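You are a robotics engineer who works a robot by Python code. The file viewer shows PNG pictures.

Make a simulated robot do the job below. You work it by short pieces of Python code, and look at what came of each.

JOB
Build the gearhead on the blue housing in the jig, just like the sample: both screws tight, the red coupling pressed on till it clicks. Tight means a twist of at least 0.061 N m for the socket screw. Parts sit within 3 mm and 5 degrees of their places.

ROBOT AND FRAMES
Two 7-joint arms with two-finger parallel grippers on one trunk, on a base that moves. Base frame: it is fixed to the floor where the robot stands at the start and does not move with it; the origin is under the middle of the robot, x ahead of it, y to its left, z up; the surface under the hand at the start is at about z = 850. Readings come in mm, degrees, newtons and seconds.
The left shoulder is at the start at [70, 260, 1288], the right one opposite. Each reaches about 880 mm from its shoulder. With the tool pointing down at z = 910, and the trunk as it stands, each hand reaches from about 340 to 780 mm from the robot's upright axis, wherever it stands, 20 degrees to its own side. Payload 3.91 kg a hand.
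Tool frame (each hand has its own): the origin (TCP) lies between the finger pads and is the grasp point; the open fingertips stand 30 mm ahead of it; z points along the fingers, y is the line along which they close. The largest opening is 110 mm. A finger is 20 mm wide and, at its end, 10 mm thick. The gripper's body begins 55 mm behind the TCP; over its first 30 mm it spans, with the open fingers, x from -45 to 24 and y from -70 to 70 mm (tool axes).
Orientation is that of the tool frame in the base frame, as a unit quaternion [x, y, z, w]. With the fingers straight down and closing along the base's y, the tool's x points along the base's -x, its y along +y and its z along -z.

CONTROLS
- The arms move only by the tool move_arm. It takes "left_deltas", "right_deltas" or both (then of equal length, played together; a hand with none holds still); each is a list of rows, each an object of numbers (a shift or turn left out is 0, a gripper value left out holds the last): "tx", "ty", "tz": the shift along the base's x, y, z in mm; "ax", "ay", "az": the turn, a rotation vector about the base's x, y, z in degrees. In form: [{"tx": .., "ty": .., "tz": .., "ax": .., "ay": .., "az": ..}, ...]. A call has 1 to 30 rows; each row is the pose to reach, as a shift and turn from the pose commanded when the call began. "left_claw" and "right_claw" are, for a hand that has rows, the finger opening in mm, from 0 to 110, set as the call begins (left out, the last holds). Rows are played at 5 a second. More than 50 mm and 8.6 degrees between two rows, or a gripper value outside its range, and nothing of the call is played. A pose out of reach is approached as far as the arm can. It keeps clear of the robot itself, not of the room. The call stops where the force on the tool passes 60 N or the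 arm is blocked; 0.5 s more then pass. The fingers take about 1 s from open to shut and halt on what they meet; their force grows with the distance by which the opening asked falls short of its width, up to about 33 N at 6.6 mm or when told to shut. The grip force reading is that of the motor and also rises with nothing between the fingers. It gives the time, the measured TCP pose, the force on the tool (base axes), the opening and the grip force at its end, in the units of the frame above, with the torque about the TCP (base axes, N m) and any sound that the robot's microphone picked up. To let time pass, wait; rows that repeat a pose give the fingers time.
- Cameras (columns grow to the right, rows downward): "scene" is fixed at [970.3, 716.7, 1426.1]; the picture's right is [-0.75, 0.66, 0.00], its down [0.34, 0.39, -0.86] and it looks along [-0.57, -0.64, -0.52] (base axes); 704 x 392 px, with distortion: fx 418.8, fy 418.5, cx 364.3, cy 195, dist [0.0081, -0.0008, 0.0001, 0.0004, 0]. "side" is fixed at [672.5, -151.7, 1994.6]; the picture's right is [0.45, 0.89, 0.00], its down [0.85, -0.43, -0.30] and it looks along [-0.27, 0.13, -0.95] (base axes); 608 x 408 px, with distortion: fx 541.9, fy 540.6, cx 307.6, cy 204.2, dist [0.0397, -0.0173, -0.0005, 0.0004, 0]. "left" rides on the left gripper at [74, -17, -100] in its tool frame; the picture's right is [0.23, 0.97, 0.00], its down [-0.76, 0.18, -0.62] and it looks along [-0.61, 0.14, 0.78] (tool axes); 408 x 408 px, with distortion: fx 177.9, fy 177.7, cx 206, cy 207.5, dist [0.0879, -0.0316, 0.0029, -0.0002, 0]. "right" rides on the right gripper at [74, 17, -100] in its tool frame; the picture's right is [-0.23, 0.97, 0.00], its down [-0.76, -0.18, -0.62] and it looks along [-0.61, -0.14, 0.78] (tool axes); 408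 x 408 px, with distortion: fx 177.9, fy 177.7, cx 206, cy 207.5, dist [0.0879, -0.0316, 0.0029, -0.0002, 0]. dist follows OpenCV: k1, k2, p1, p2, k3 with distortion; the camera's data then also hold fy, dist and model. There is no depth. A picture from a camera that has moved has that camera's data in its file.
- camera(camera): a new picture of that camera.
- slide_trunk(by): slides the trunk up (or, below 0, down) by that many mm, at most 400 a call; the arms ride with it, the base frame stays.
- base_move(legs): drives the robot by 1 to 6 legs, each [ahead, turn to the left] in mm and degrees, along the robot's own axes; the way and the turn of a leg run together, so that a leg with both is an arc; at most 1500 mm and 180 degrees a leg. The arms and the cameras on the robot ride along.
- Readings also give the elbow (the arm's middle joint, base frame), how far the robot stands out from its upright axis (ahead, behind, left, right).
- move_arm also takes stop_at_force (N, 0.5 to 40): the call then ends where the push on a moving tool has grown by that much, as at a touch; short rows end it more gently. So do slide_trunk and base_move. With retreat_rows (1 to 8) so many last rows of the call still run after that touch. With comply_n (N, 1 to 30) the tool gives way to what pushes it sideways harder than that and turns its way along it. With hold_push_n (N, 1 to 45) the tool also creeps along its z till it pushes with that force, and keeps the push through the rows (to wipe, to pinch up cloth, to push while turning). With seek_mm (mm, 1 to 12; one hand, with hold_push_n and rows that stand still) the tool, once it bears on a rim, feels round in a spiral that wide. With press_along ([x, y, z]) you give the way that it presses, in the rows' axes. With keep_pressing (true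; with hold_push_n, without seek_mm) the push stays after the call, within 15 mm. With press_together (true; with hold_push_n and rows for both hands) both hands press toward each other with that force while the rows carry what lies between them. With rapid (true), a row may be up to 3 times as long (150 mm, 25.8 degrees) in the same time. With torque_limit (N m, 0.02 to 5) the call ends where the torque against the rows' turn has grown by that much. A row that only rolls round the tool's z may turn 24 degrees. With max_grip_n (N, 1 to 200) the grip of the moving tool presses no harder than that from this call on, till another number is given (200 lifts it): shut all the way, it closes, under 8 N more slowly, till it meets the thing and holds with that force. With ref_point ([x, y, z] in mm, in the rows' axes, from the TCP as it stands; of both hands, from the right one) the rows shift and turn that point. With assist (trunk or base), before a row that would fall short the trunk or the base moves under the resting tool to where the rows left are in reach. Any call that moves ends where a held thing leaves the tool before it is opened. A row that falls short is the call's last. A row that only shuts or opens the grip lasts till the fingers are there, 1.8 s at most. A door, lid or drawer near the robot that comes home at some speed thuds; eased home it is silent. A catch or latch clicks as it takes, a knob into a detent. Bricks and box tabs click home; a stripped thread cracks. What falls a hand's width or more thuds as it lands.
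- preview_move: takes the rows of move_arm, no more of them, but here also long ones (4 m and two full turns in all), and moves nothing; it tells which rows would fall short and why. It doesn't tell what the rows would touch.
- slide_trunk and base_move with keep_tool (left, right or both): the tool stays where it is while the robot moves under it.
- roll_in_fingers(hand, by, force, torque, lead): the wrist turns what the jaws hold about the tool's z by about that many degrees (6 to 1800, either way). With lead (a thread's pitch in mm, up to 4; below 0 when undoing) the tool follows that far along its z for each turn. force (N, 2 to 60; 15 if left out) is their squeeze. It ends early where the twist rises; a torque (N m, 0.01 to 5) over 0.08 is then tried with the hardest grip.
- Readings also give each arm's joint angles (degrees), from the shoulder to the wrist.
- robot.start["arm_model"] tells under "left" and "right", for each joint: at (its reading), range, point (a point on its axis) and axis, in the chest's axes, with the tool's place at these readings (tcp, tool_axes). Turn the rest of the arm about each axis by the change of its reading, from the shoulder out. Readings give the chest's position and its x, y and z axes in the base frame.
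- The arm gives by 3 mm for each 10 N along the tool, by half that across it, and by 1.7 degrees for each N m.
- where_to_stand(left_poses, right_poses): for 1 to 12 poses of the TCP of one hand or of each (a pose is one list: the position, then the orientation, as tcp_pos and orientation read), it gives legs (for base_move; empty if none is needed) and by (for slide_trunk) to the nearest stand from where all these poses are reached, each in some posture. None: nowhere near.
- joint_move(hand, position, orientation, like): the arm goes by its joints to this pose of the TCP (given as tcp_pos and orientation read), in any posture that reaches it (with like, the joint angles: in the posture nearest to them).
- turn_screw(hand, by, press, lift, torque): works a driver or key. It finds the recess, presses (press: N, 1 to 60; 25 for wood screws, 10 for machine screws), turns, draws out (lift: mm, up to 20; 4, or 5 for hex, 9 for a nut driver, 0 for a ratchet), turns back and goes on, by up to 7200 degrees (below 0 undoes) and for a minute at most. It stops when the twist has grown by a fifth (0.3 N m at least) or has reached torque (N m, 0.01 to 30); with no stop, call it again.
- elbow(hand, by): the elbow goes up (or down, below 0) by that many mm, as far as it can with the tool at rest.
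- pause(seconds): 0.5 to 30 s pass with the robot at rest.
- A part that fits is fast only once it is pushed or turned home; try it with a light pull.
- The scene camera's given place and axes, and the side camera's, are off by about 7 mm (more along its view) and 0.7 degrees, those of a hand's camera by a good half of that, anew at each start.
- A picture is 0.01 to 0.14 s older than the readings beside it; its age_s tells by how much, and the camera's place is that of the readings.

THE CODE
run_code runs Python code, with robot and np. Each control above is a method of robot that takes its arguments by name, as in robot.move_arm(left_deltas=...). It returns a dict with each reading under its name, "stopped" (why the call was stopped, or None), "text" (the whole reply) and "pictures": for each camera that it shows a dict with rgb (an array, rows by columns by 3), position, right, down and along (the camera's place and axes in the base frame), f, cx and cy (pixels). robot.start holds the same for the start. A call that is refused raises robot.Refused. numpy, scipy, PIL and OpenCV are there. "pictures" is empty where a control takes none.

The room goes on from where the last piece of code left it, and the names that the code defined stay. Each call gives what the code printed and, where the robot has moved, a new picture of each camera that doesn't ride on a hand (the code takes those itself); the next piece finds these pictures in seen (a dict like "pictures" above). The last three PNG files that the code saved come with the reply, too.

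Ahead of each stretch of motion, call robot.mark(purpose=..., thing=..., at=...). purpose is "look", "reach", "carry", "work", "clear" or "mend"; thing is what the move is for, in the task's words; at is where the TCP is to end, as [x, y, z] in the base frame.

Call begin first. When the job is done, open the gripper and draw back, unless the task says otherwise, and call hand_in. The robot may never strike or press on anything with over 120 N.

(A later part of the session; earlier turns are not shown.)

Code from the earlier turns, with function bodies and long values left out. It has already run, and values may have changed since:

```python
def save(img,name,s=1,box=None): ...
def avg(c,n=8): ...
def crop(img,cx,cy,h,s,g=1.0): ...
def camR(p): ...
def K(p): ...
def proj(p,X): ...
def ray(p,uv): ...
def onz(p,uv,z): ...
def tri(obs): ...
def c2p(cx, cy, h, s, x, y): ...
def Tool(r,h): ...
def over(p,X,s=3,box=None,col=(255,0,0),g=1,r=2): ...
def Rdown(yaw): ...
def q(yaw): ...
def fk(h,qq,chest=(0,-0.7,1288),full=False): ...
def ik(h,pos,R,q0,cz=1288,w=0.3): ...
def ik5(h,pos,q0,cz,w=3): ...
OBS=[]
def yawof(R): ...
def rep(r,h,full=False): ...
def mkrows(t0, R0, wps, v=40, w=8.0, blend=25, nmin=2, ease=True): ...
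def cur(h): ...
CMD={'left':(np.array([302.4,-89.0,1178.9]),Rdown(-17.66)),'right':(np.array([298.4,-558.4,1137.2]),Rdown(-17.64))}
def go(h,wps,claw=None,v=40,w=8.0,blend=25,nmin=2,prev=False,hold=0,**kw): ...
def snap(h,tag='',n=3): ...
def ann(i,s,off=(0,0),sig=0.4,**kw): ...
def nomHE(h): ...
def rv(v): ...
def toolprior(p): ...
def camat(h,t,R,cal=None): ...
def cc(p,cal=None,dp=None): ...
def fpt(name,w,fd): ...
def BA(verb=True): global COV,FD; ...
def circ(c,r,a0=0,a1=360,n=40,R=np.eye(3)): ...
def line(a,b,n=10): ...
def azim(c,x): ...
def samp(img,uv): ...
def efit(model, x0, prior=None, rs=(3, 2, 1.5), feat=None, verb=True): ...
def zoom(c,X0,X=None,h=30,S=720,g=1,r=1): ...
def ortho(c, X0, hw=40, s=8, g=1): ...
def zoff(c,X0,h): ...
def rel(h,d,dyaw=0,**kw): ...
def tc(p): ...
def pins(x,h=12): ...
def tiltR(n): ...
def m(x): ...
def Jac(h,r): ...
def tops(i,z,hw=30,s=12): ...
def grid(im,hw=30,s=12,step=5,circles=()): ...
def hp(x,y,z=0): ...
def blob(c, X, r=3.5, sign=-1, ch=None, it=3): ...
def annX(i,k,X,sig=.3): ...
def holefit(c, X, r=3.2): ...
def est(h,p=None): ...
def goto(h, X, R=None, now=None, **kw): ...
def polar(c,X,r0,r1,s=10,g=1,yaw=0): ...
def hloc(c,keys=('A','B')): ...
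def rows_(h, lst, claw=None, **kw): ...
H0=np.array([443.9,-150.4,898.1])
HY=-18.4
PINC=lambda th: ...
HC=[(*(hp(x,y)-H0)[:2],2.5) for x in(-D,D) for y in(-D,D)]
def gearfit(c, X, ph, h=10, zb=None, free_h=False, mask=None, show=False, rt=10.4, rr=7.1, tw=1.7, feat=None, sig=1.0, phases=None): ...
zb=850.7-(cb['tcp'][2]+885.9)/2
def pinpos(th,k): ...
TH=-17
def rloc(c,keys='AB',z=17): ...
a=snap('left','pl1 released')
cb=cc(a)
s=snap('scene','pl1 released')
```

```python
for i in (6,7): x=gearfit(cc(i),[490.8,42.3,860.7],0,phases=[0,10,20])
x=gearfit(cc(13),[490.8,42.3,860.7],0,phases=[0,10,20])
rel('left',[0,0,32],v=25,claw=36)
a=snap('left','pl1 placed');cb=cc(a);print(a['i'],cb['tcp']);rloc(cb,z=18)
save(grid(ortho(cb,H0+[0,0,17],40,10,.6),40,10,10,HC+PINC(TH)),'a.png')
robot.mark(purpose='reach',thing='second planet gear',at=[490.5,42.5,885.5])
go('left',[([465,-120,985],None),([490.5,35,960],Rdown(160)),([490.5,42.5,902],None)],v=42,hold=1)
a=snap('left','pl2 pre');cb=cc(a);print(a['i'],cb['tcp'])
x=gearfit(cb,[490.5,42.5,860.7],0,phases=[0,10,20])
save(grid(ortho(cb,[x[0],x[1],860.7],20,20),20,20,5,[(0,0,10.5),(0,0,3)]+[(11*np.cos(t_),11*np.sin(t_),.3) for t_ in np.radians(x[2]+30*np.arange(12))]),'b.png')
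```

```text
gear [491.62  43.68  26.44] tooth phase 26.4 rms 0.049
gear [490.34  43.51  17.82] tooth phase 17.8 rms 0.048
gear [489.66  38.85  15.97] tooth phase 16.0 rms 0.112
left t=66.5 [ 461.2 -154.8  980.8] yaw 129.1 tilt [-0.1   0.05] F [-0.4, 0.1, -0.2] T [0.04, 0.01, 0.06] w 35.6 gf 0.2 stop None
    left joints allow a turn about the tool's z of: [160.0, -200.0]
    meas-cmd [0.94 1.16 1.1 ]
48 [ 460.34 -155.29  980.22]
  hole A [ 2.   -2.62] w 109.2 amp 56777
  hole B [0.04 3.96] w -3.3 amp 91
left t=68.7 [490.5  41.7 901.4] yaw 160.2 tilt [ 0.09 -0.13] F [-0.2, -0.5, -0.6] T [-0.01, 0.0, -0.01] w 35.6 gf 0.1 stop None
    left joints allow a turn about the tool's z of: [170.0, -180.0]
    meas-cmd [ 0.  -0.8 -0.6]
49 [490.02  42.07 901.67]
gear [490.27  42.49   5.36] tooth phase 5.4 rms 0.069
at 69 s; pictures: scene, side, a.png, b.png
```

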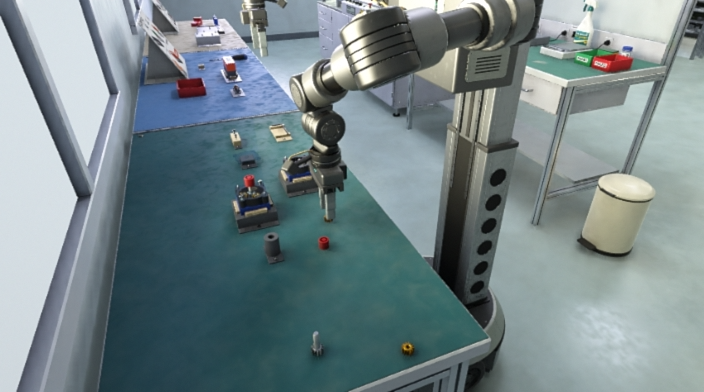

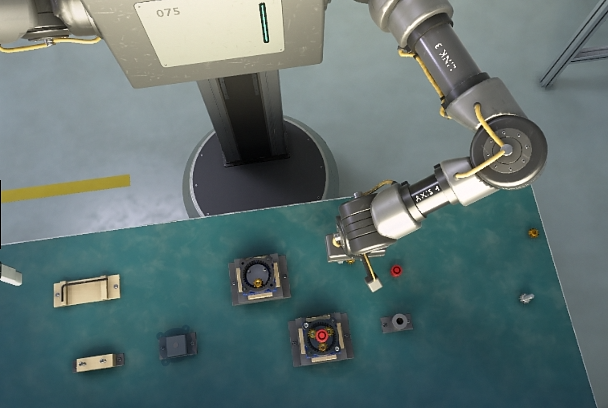

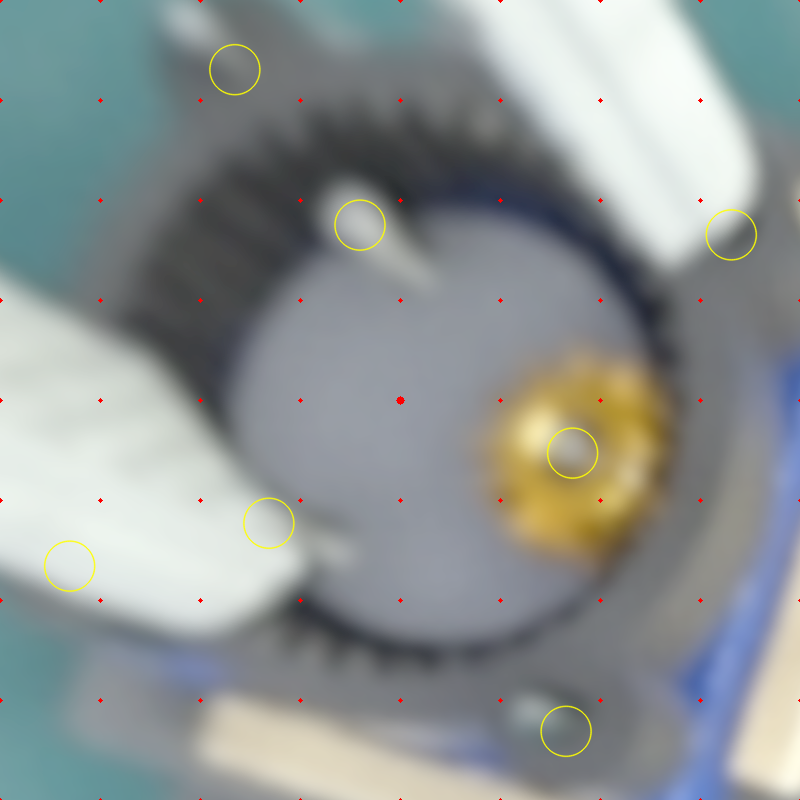

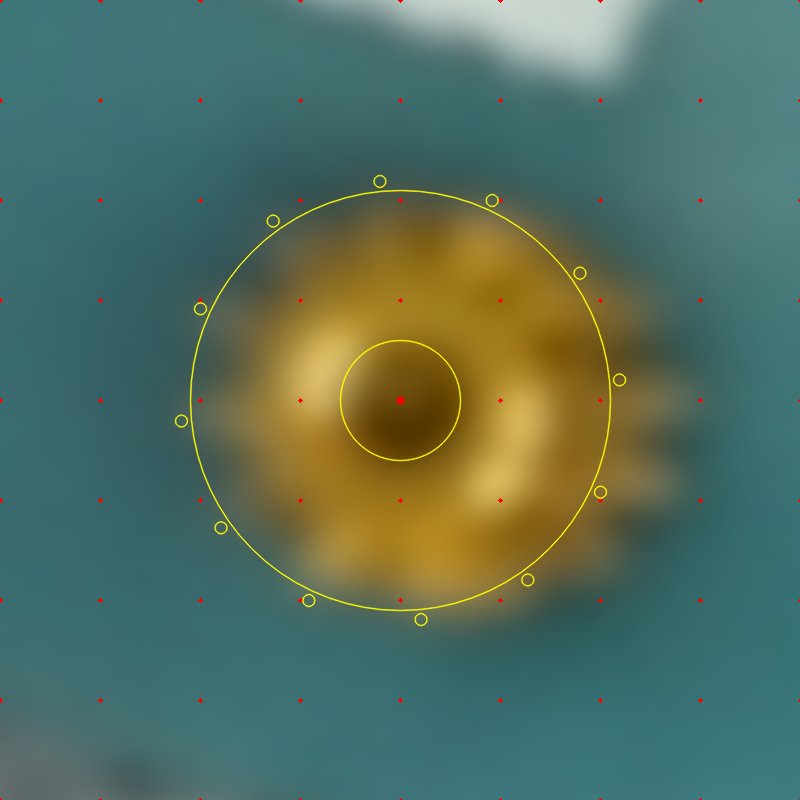

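```python
def pickplanet(x,name,z=886.3):
    yw=(x[2]+15)%30; y0=yawof(CMD['left'][1]); yw+=30*round((y0-yw)/30)
    go('left',[([x[0],x[1],z],Rdown(yw-.1))],claw=28,v=8,w=5)
    a=snap('left',name+' pre2');cb=cc(a);print(a['i'],cb['tcp'])
    zb=850.7-cb['tcp'][2]
    g=gearfit(tc(a),[0,0,zb+10],15,mask=lambda x,y:abs(y)<11)
    d=rv([0,0,yw])@[g[0],g[1]+.3,0];d[2]=np.clip((z-cb['tcp'][2])*.7,-1.5,1.5)
    rel('left',d,dyaw=float(np.clip(g[2]-15,-3,3))*.7,claw=0,nmin=1,hold=3,max_grip_n=20)
    b=snap('left',name+' grip');print(b['i'],cc(b)['tcp'])
    return 850.7-(cc(b)['tcp'][2]+cb['tcp'][2]+d[2])/2
zb=pickplanet(x,'pl2');print(zb)
pp=pinpos(TH,2);yw=(HY-2*(TH-HY))%30+150;print(pp,yw)
tg=pp-rv([0,0,yw])@[0,-.4,0]
robot.mark(purpose='carry',thing='second planet gear',at=[pp[0],pp[1],947])
t,R=CMD['left']
go('left',[(t+[0,0,70],None),([470,-40,985],None),([tg[0],tg[1],985],Rdown(yw)),([tg[0],tg[1],957],None)],v=35,blend=15,hold=2)
a=snap('left','pl2 over');cb=cc(a);print(a['i'],cb['tcp'],tg)
def show(a,name='a.png'):
    save(np.hstack([grid(ortho(cc(a),H0+[0,0,17],40,10,.6),40,10,10,HC+PINC(TH)),grid(ortho(tc(a),[0,0,zb+10],20,20,.7),20,20,5,[(0,0,10.5),(0,0,3)])]),name)
show(a);rloc(cb,'B')
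```

```text
left t=69.9 [491.3  42.  887.8] yaw 170.4 tilt [ 0. -0.] F [0.6, 0.3, -1.1] T [0.0, -0.02, -0.01] w 27.1 gf 0.0 stop None
    left joints allow a turn about the tool's z of: [180.0, -170.0]
    meas-cmd [ 1.03 -0.49  1.5 ]
50 [490.28  42.15 887.16]
gear [-0.47 -0.22 15.15] tooth phase 15.1 rms 0.077
left t=71.5 [491.1  42.2 887.7] yaw 170.4 tilt [ 0. -0.] F [-0.8, 0.1, -0.4] T [0.02, 0.0, 0.0] w 18.9 gf 19.0 stop None
    left_mean force: [-0.3, -0.28, 0.39] | right_mean force: [-0.31, -0.2, 0.19] | left joints allow a turn about the tool's z of: [180.0, -170.0]
    meas-cmd [ 0.38 -0.13  2.  ]
51 [490.09  42.3  887.1 ]
-36.12982822356298
[ 430.74 -162.68  898.1 ] 158.8
left t=74.2 [ 429.9 -163.8  956.3] yaw 159.0 tilt [-0.02 -0.11] F [0.2, -0.2, -0.4] T [-0.03, -0.01, 0.01] w 18.9 gf 19.1 stop None
    left_mean force: [0.24, -0.08, -0.45] | right_mean force: [0.13, 0.06, 0.15] | left joints allow a turn about the tool's z of: [190.0, -170.0]
    meas-cmd [-0.69 -0.75 -0.7 ]
52 [ 429.61 -163.48  956.71] [ 430.59 -163.05  898.1 ]
  hole B [-0.73  0.81] w 2.6 amp -73
at 74 s; pictures: scene, side, a.png
```

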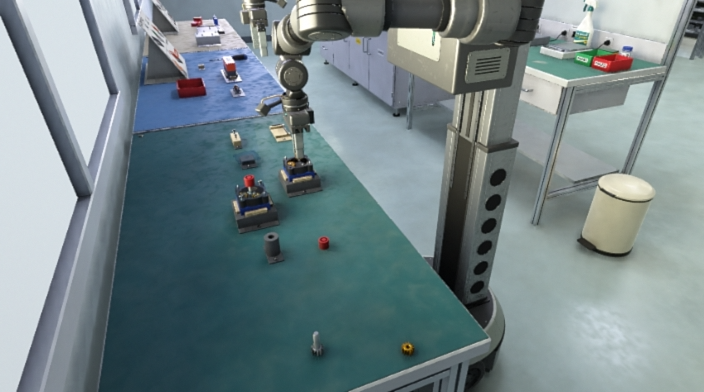

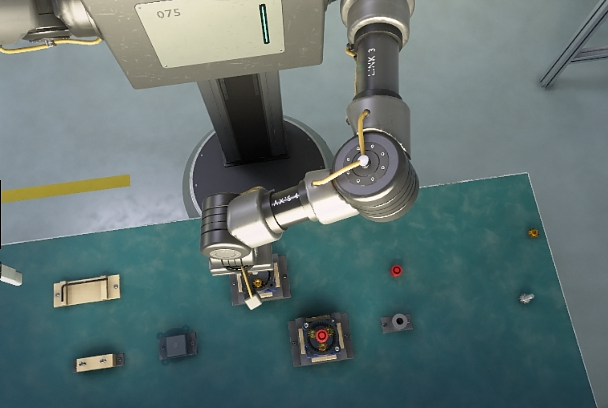

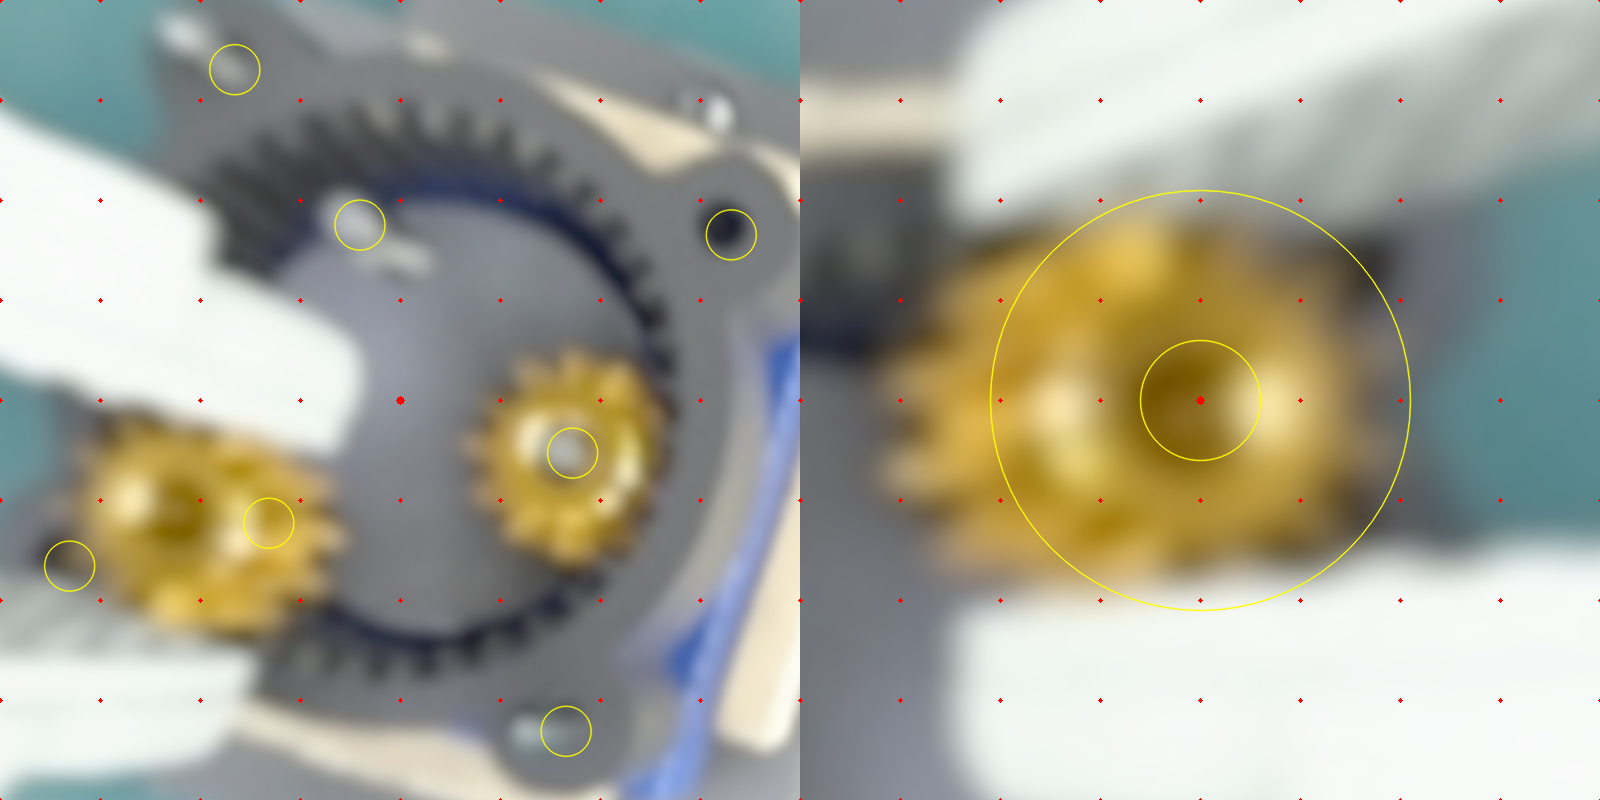

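```python
r=rows_('left',[(-.3,1.05,-z) for z in (1.5,3,4,5,6,7,8,9,10,10.7,11.4,12)],stop_at_force=3.5)
a=snap('left','pl2 down');cb=cc(a);print(a['i'],cb['tcp']);show(a);rloc(cb,'B')
```

```text
left t=77.1 [ 430.9 -162.7  947.5] yaw 159.0 tilt [-0.02 -0.11] F [0.2, 0.7, -0.7] T [0.02, 0.01, 0.01] w 18.9 gf 19.4 stop stopped in row 12 (left hand): the force on the tool changed by as much as was asked; the commanded pose now lies on the row's line, as far along as the tool got
    left joints allow a turn about the tool's z of: [190.0, -170.0] | stopped in row 12 (left hand): the force on the tool changed by as much as was asked; the commanded pose now lies on the row's line, as far along as the tool got
    meas-cmd [ 0.61 -0.7   0.  ]
53 [ 430.66 -162.42  947.31]
  hole B [-0.37  1.19] w 2.6 amp -77
at 77 s; pictures: scene, side, a.png
```

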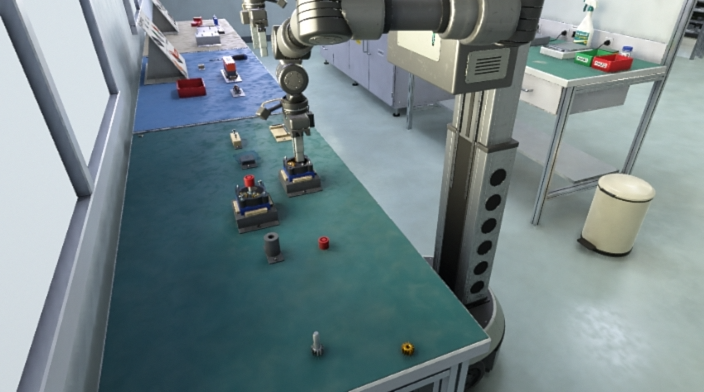

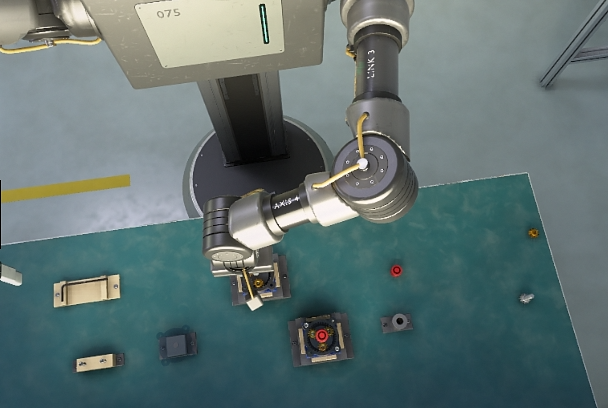

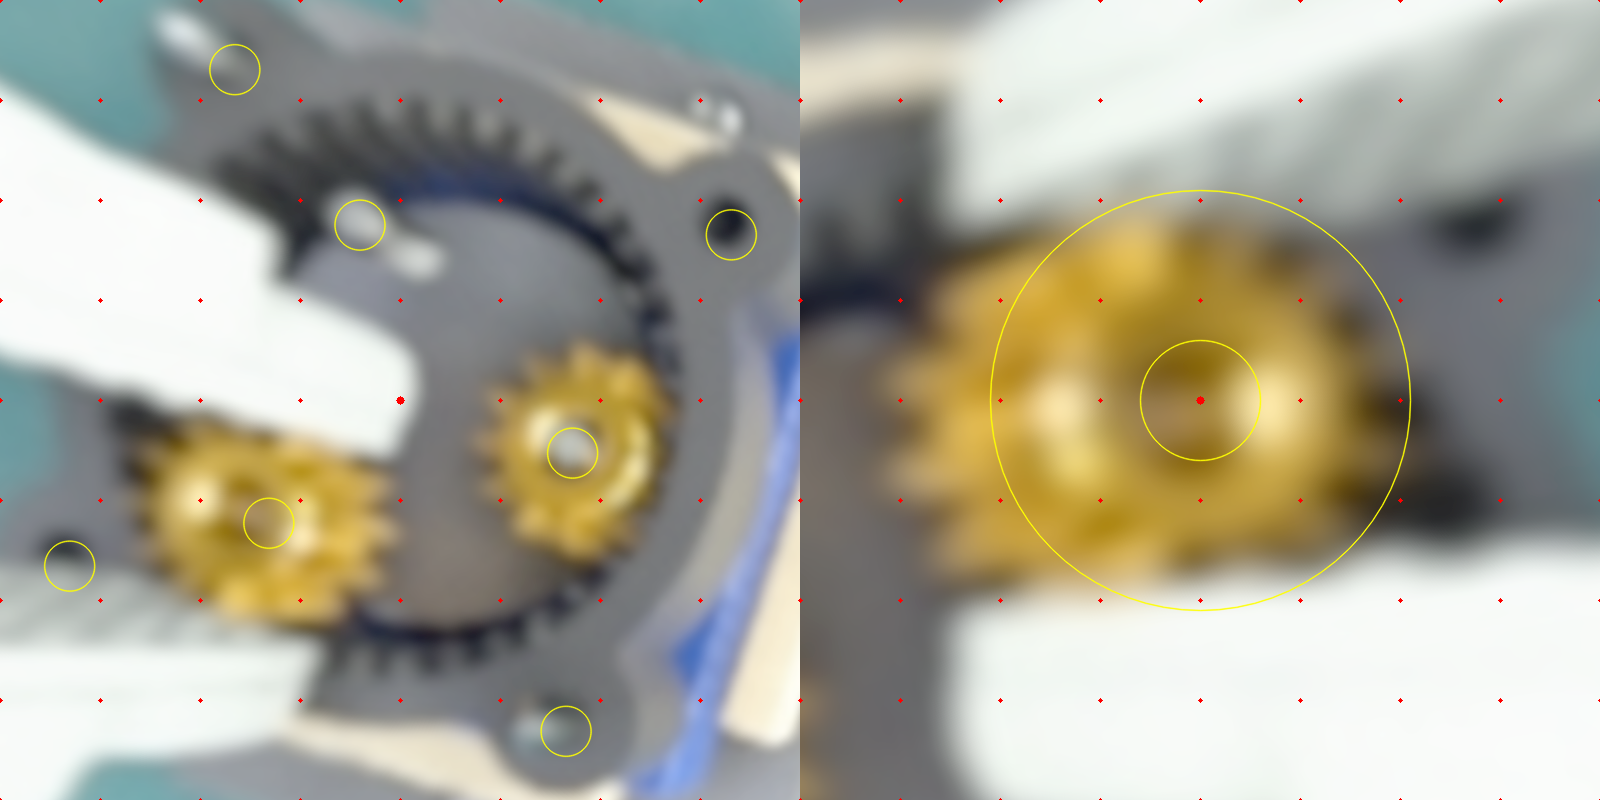

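```python
robot.mark(purpose='clear',thing='second planet gear',at=[430.5,-162,980])
rel('left',[0,0,.4],claw=26,nmin=1,hold=1)
a=snap('left','pl2 released');print(a['i']);rloc(cc(a),'B',19)
rel('left',[0,0,35],v=25,claw=36)
b=snap('left','pl2 placed');print(b['i'])
save(np.hstack([grid(ortho(cc(p),H0+[0,0,17],40,10,.6),40,10,10,HC+PINC(TH)) for p in (a,b)]),'a.png')
go('left',[([450,-110,990],None),([612,415,970],Rdown(190)),([615,424,903],None)],v=45,prev=True)
```

```text
left t=78.3 [ 430.8 -161.6  947.7] yaw 159.0 tilt [-0.02 -0.11] F [0.4, 0.1, -0.1] T [0.01, 0.03, 0.01] w 25.6 gf 0.0 stop None
    left joints allow a turn about the tool's z of: [190.0, -170.0]
    meas-cmd [ 0.51  0.4  -0.2 ]
54
  hole B [-0.43  0.19] w 2.6 amp -74
left t=79.3 [ 432.  -163.   983.7] yaw 159.0 tilt [-0.02 -0.11] F [0.7, 0.3, -0.5] T [0.0, 0.01, 0.0] w 36.0 gf 0.1 stop None
    left joints allow a turn about the tool's z of: [190.0, -170.0]
    meas-cmd [ 1.71 -1.    0.8 ]
55
17 every row is in reach
at 79 s; pictures: scene, side, a.png
```

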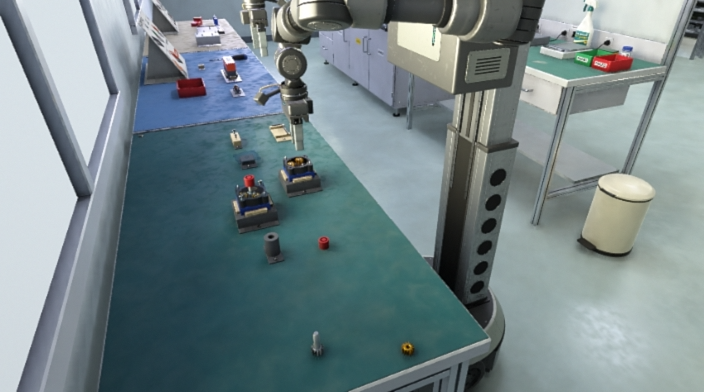

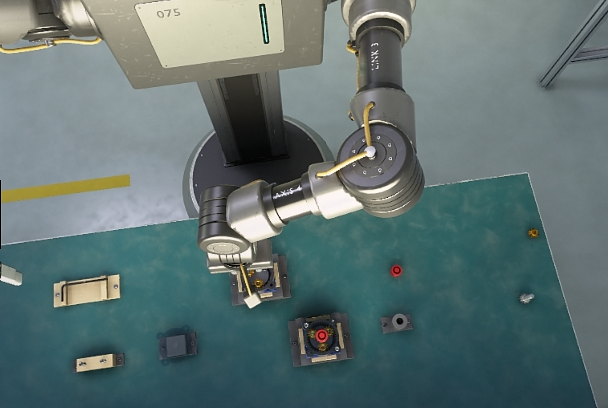

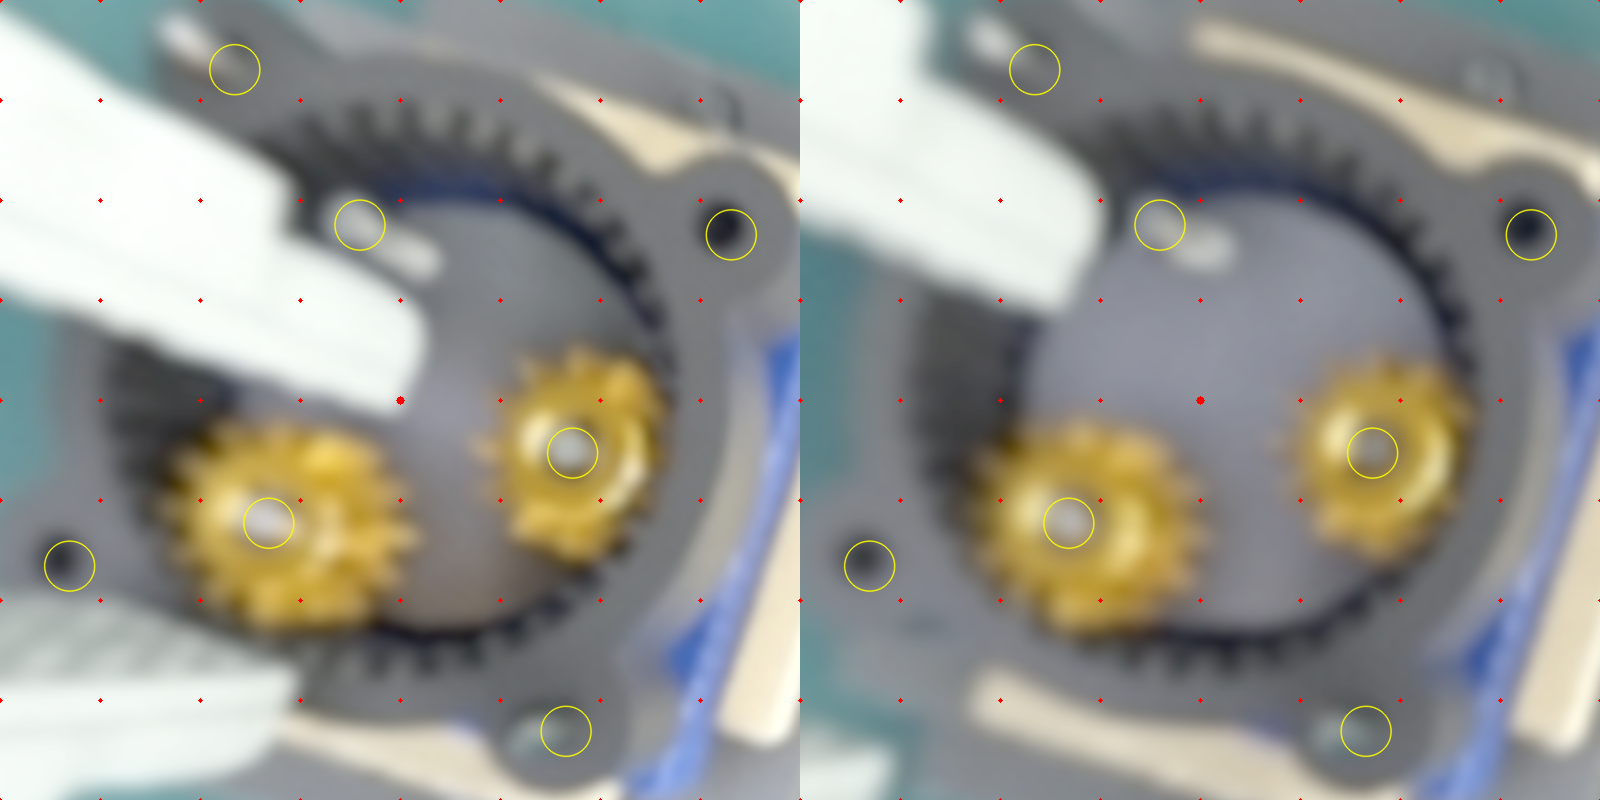

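```python
robot.mark(purpose='reach',thing='third planet gear',at=[615,424,886.3])
go('left',[([450,-110,990],None),([612,415,970],Rdown(190)),([615,424,903],None)],v=45,hold=1)
a=snap('left','pl3 pre');cb=cc(a);print(a['i'],cb['tcp'])
x=gearfit(cb,[615,424,860.7],0,phases=[0,10,20])
save(np.hstack([grid(ortho(cb,[x[0],x[1],860.7],20,20),20,20,5,[(0,0,10.5),(0,0,3)]+[(11*np.cos(t_),11*np.sin(t_),.3) for t_ in np.radians(x[2]+30*np.arange(12))]),zoom(cc(0),[615,424,856],np.vstack([circ([x[0],x[1],z],10.4,n=24) for z in(850.7,860.7)]),h=16,S=800)]),'b.png')
```

```text
left t=83.3 [616.8 422.1 906. ] yaw 189.9 tilt [ 0.03 -0.34] F [0.2, -0.4, 0.1] T [0.02, 0.0, -0.01] w 36.0 gf 0.0 stop None
    left joints allow a turn about the tool's z of: [130.0, -220.0]
    meas-cmd [ 1.8 -1.9  3. ]
56 [615.56 421.21 905.39]
gear [616.51 421.96   9.34] tooth phase 9.3 rms 0.066
at 83 s; pictures: scene, side, b.png
```

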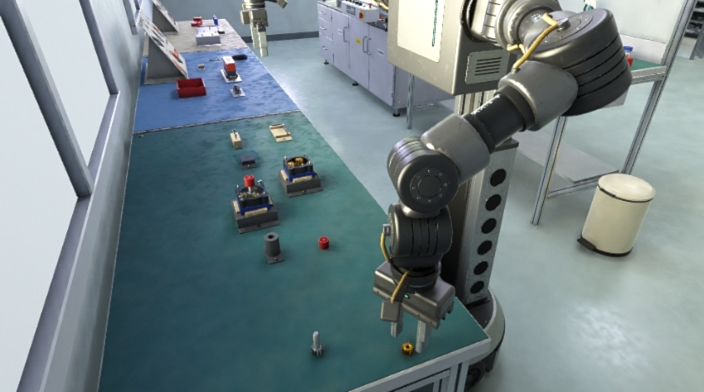

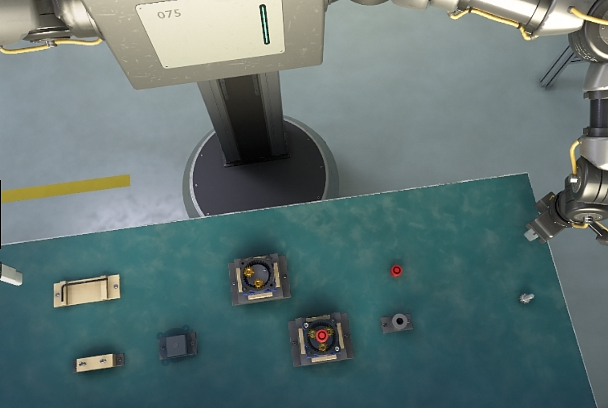

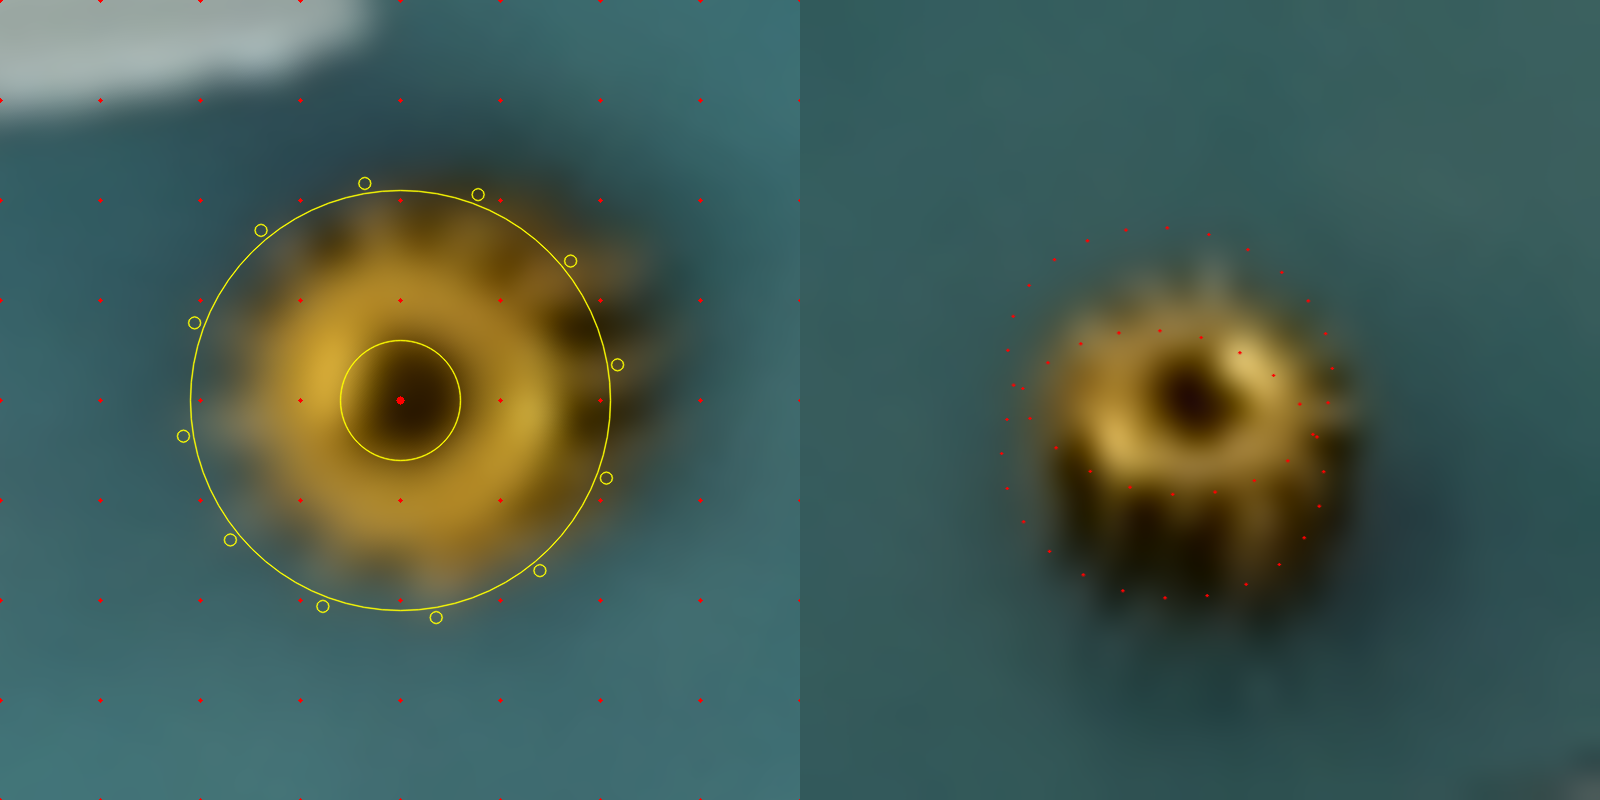

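```python
zb=pickplanet(x+[-.3,.7,0],'pl3',z=885.3);print(zb)
a=OBS[-1]
save(grid(ortho(tc(a),[0,0,zb+10],20,20,.7),20,20,5,[(0,0,10.5),(0,0,3)]),'a.png')
```

```text
left t=84.5 [617.5 422.4 886.6] yaw 204.1 tilt [ 0.02 -0.11] F [0.3, 0.5, 0.7] T [0.02, 0.0, 0.0] w 28.0 gf 0.1 stop None
    left joints allow a turn about the tool's z of: [140.0, -210.0]
    meas-cmd [ 1.29 -0.26  1.3 ]
57 [616.32 422.03 885.93]
gear [-0.36 -0.42 14.42] tooth phase 14.4 rms 0.057
left t=85.6 [615.4 422.7 886.1] yaw 204.0 tilt [-0.09 -0.14] F [0.7, 0.1, 0.1] T [0.02, -0.05, 0.0] w 19.0 gf 18.4 stop None
    left_mean force: [-0.43, 0.0, 0.43] | right_mean force: [-0.07, 0.23, 0.06] | left joints allow a turn about the tool's z of: [140.0, -210.0]
    meas-cmd [-1.09 -0.22  1.24]
58 [615.24 422.9  885.85]
-34.969002484020734
at 86 s; pictures: scene, side, a.png
```

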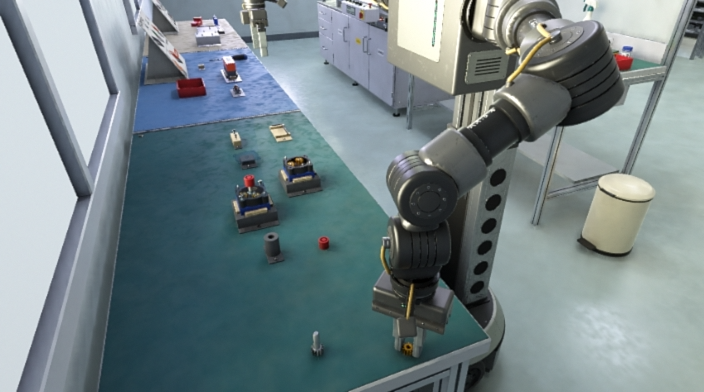

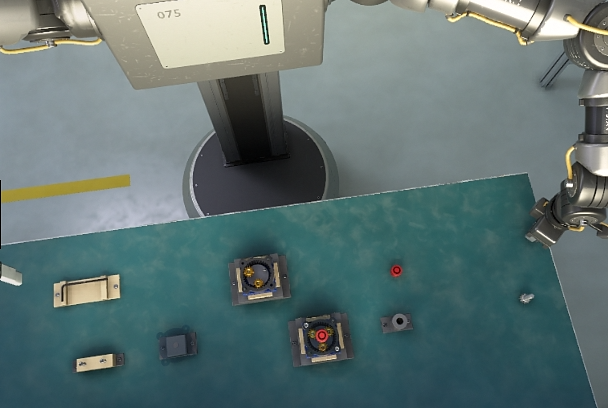

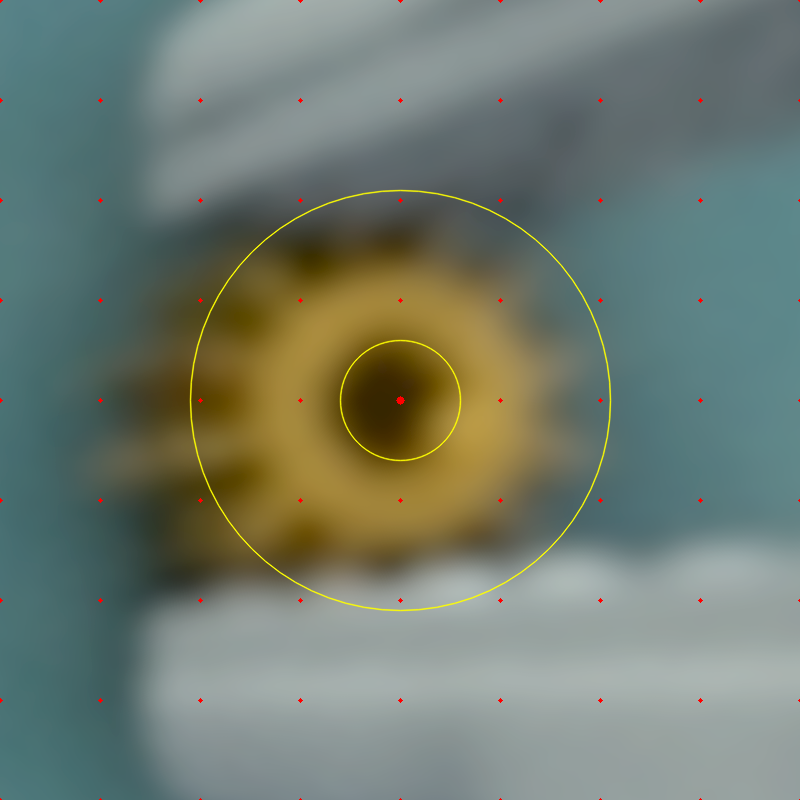

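```python
pp=pinpos(TH,1);yw=158.8
tg=pp-rv([0,0,yw])@[-.85,-.2,0]+(H0-pp)/18*.3
robot.mark(purpose='carry',thing='third planet gear',at=[pp[0],pp[1],947])
t,R=CMD['left']
go('left',[(t+[0,0,70],None),([470,-40,985],Rdown(165)),([tg[0],tg[1],985],Rdown(yw)),([tg[0],tg[1],957],None)],v=42,blend=15,hold=2)
a=snap('left','pl3 over');cb=cc(a);print(a['i'],cb['tcp'],tg)
show(a);rloc(cb,'B',19)
```

```text
left t=90.0 [ 437.9 -135.   958.2] yaw 158.9 tilt [-0.02 -0.11] F [0.7, -1.0, 0.0] T [0.01, -0.02, 0.01] w 19.0 gf 19.0 stop None
    left_mean force: [-0.1, -0.29, -0.58] | right_mean force: [-0.19, -0.03, 0.22] | left joints allow a turn about the tool's z of: [190.0, -170.0]
    meas-cmd [-1.15 -1.97  1.2 ]
59 [ 438.05 -134.98  957.73] [ 439.05 -133.03  898.1 ]
  hole B [-0.42 -0.74] w 2.6 amp -67
at 90 s; pictures: scene, side, a.png
```

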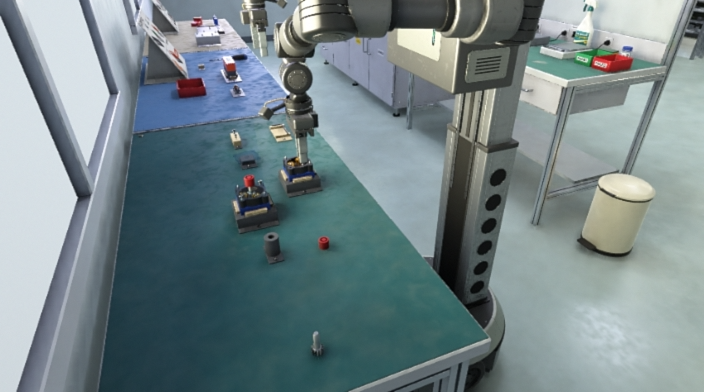

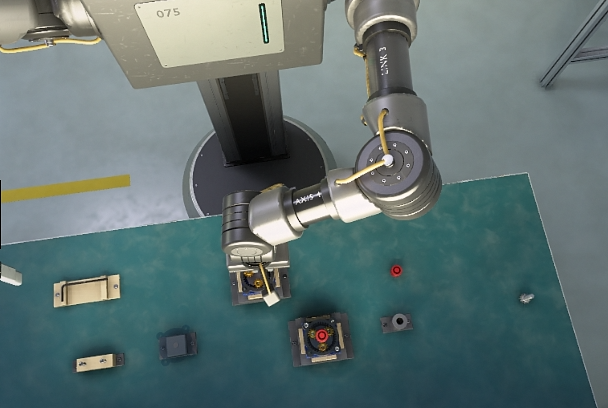

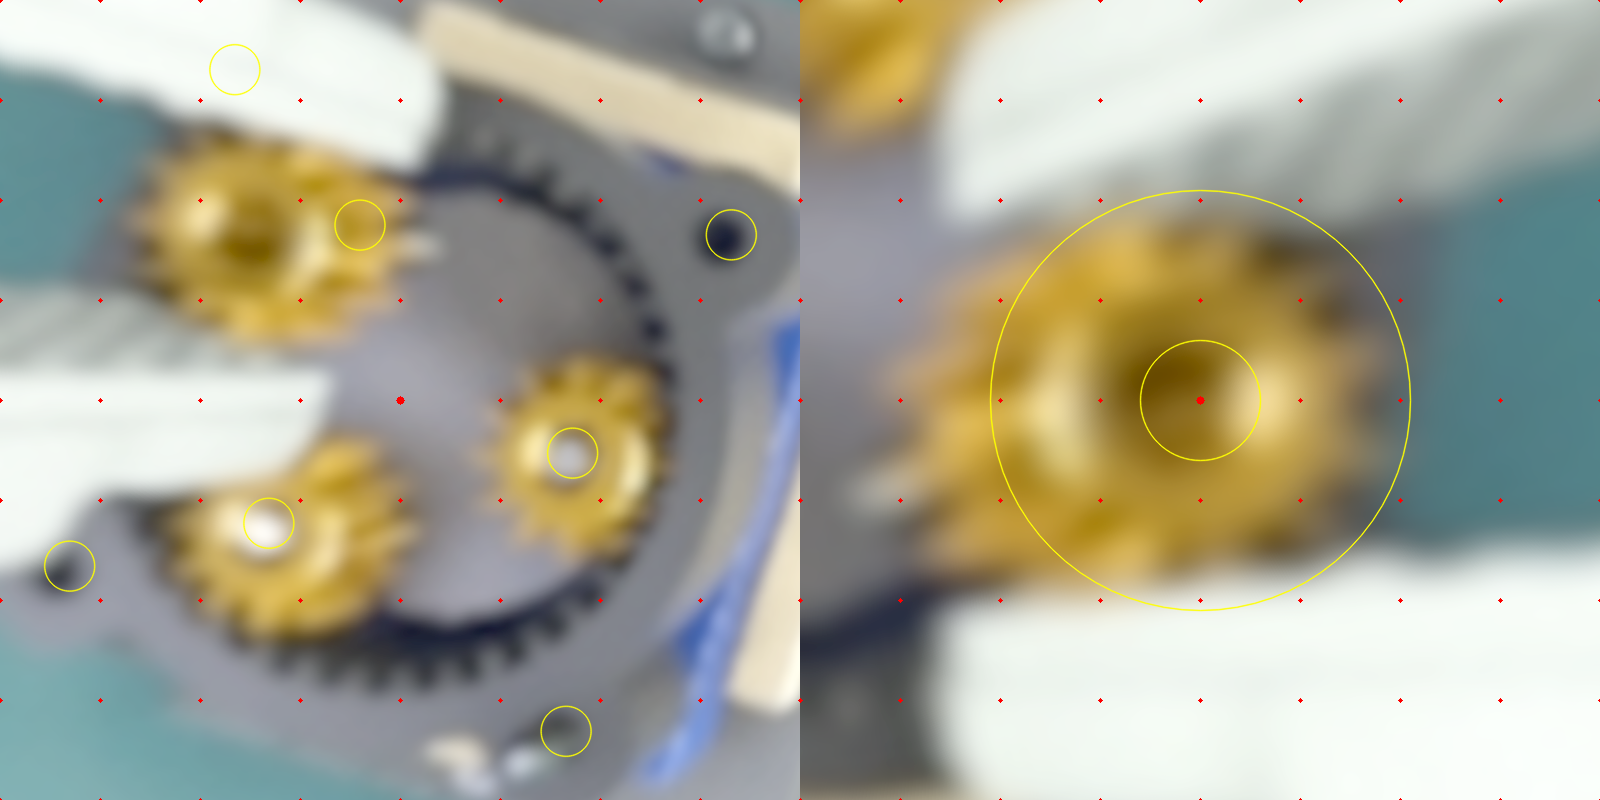

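```python
r=rows_('left',[(0.1,1.0,-z) for z in (2,4,5,6,7,8,9,10,10.7,11.3)],stop_at_force=3.5)
a=snap('left','pl3 down');cb=cc(a);print(a['i'],cb['tcp']);show(a);rloc(cb,'B',19)
```

```text
left t=92.5 [ 440.5 -131.9  948.3] yaw 158.9 tilt [-0.02 -0.11] F [-1.0, 0.6, 0.0] T [0.08, 0.02, -0.02] w 19.0 gf 19.1 stop stopped in row 10 (left hand): the force on the tool changed by as much as was asked; the commanded pose now lies on the row's line, as far along as the tool got
    left joints allow a turn about the tool's z of: [190.0, -170.0] | stopped in row 10 (left hand): the force on the tool changed by as much as was asked; the commanded pose now lies on the row's line, as far along as the tool got
    meas-cmd [1.35 0.13 0.  ]
60 [ 439.53 -132.42  948.19]
  hole B [-0.13  0.78] w 2.6 amp -76
at 93 s; pictures: scene, side, a.png
```

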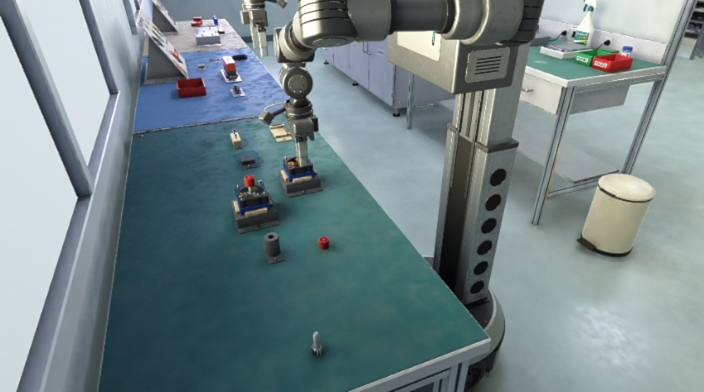

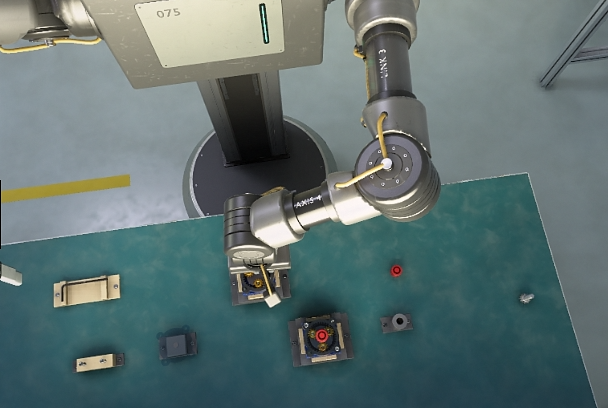

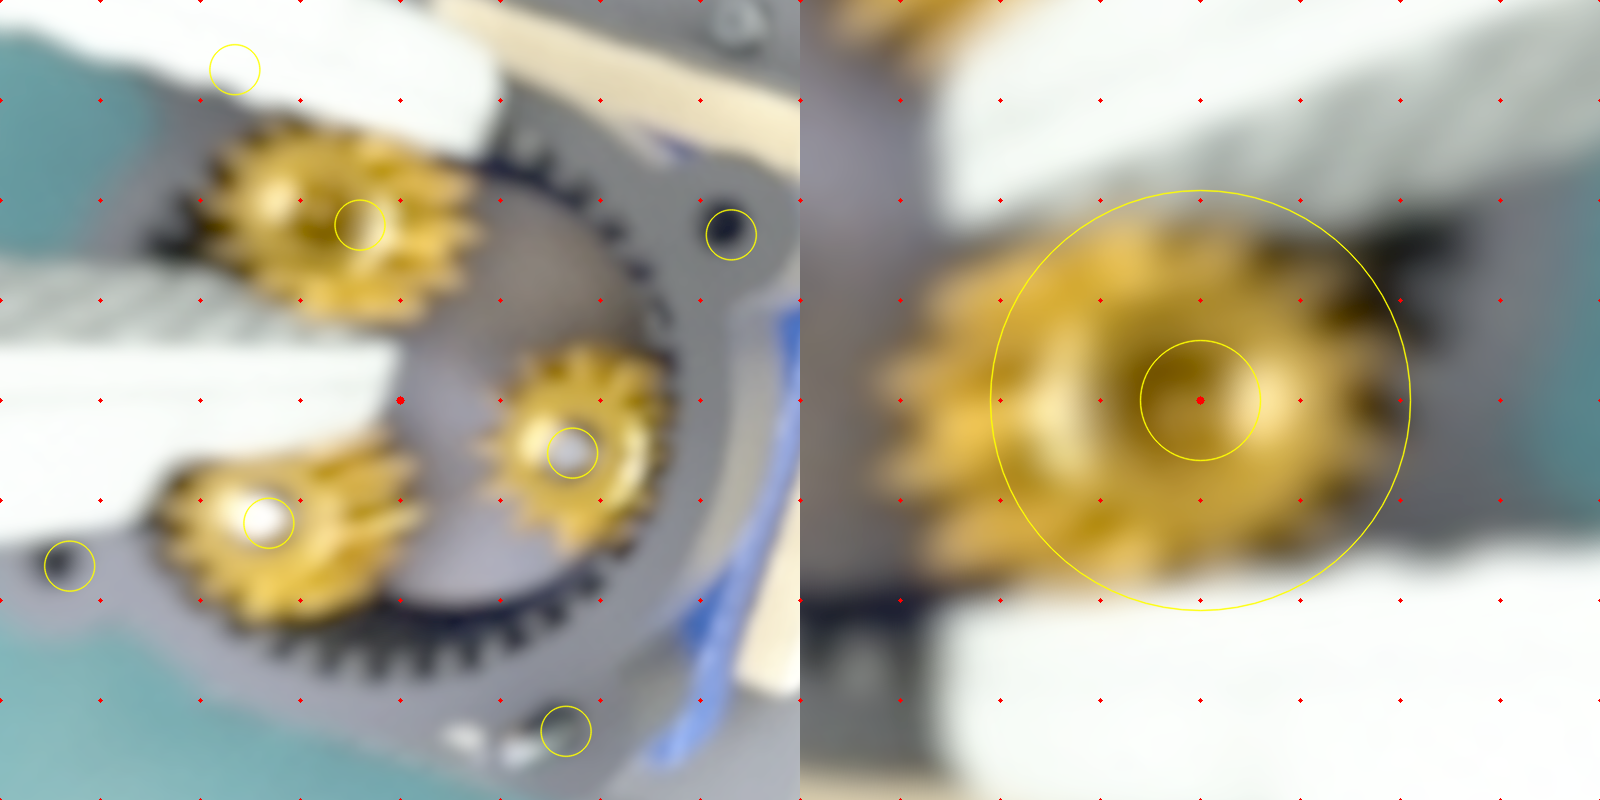

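```python
r=rows_('left',[(-.5,.25,z) for z in (0.2,-.4,-1,-1.6,-2.2,-2.8,-3.3)],stop_at_force=3.5)
a=snap('left','pl3 down');cb=cc(a);print(a['i'],cb['tcp']);show(a);rloc(cb,'B',19)
if cb['tcp'][2]<947.9:
    robot.mark(purpose='clear',thing='third planet gear',at=[439,-133,980])
    rel('left',[0,0,.4],claw=26,nmin=1,hold=1)
    a=snap('left','pl3 released');print(a['i']);rloc(cc(a),'B',19);show(a,'b.png')
```

```text
left t=93.9 [ 438.9 -132.   946.4] yaw 158.9 tilt [ 0.09 -0.13] F [0.1, -0.7, 1.0] T [0.0, -0.02, 0.01] w 19.0 gf 19.0 stop stopped in row 4 (left hand): the force on the tool changed by as much as was asked; the commanded pose now lies on the row's line, as far along as the tool got
    left joints allow a turn about the tool's z of: [190.0, -170.0] | stopped in row 4 (left hand): the force on the tool changed by as much as was asked; the commanded pose now lies on the row's line, as far along as the tool got
    meas-cmd [ 0.25 -0.22  0.  ]
61 [ 437.61 -131.97  946.26]
  hole B [-0.56  0.49] w 2.6 amp -75
left t=95.1 [ 440.8 -132.3  948.7] yaw 158.9 tilt [-0.02 -0.11] F [-0.7, -0.3, -1.0] T [0.01, -0.01, -0.02] w 25.9 gf 0.0 stop None
    left joints allow a turn about the tool's z of: [190.0, -170.0]
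    meas-cmd [ 2.15 -0.52  1.9 ]
62
  hole B [0.55 0.25] w 2.6 amp -73
at 95 s; pictures: scene, side, a.png, b.png
```

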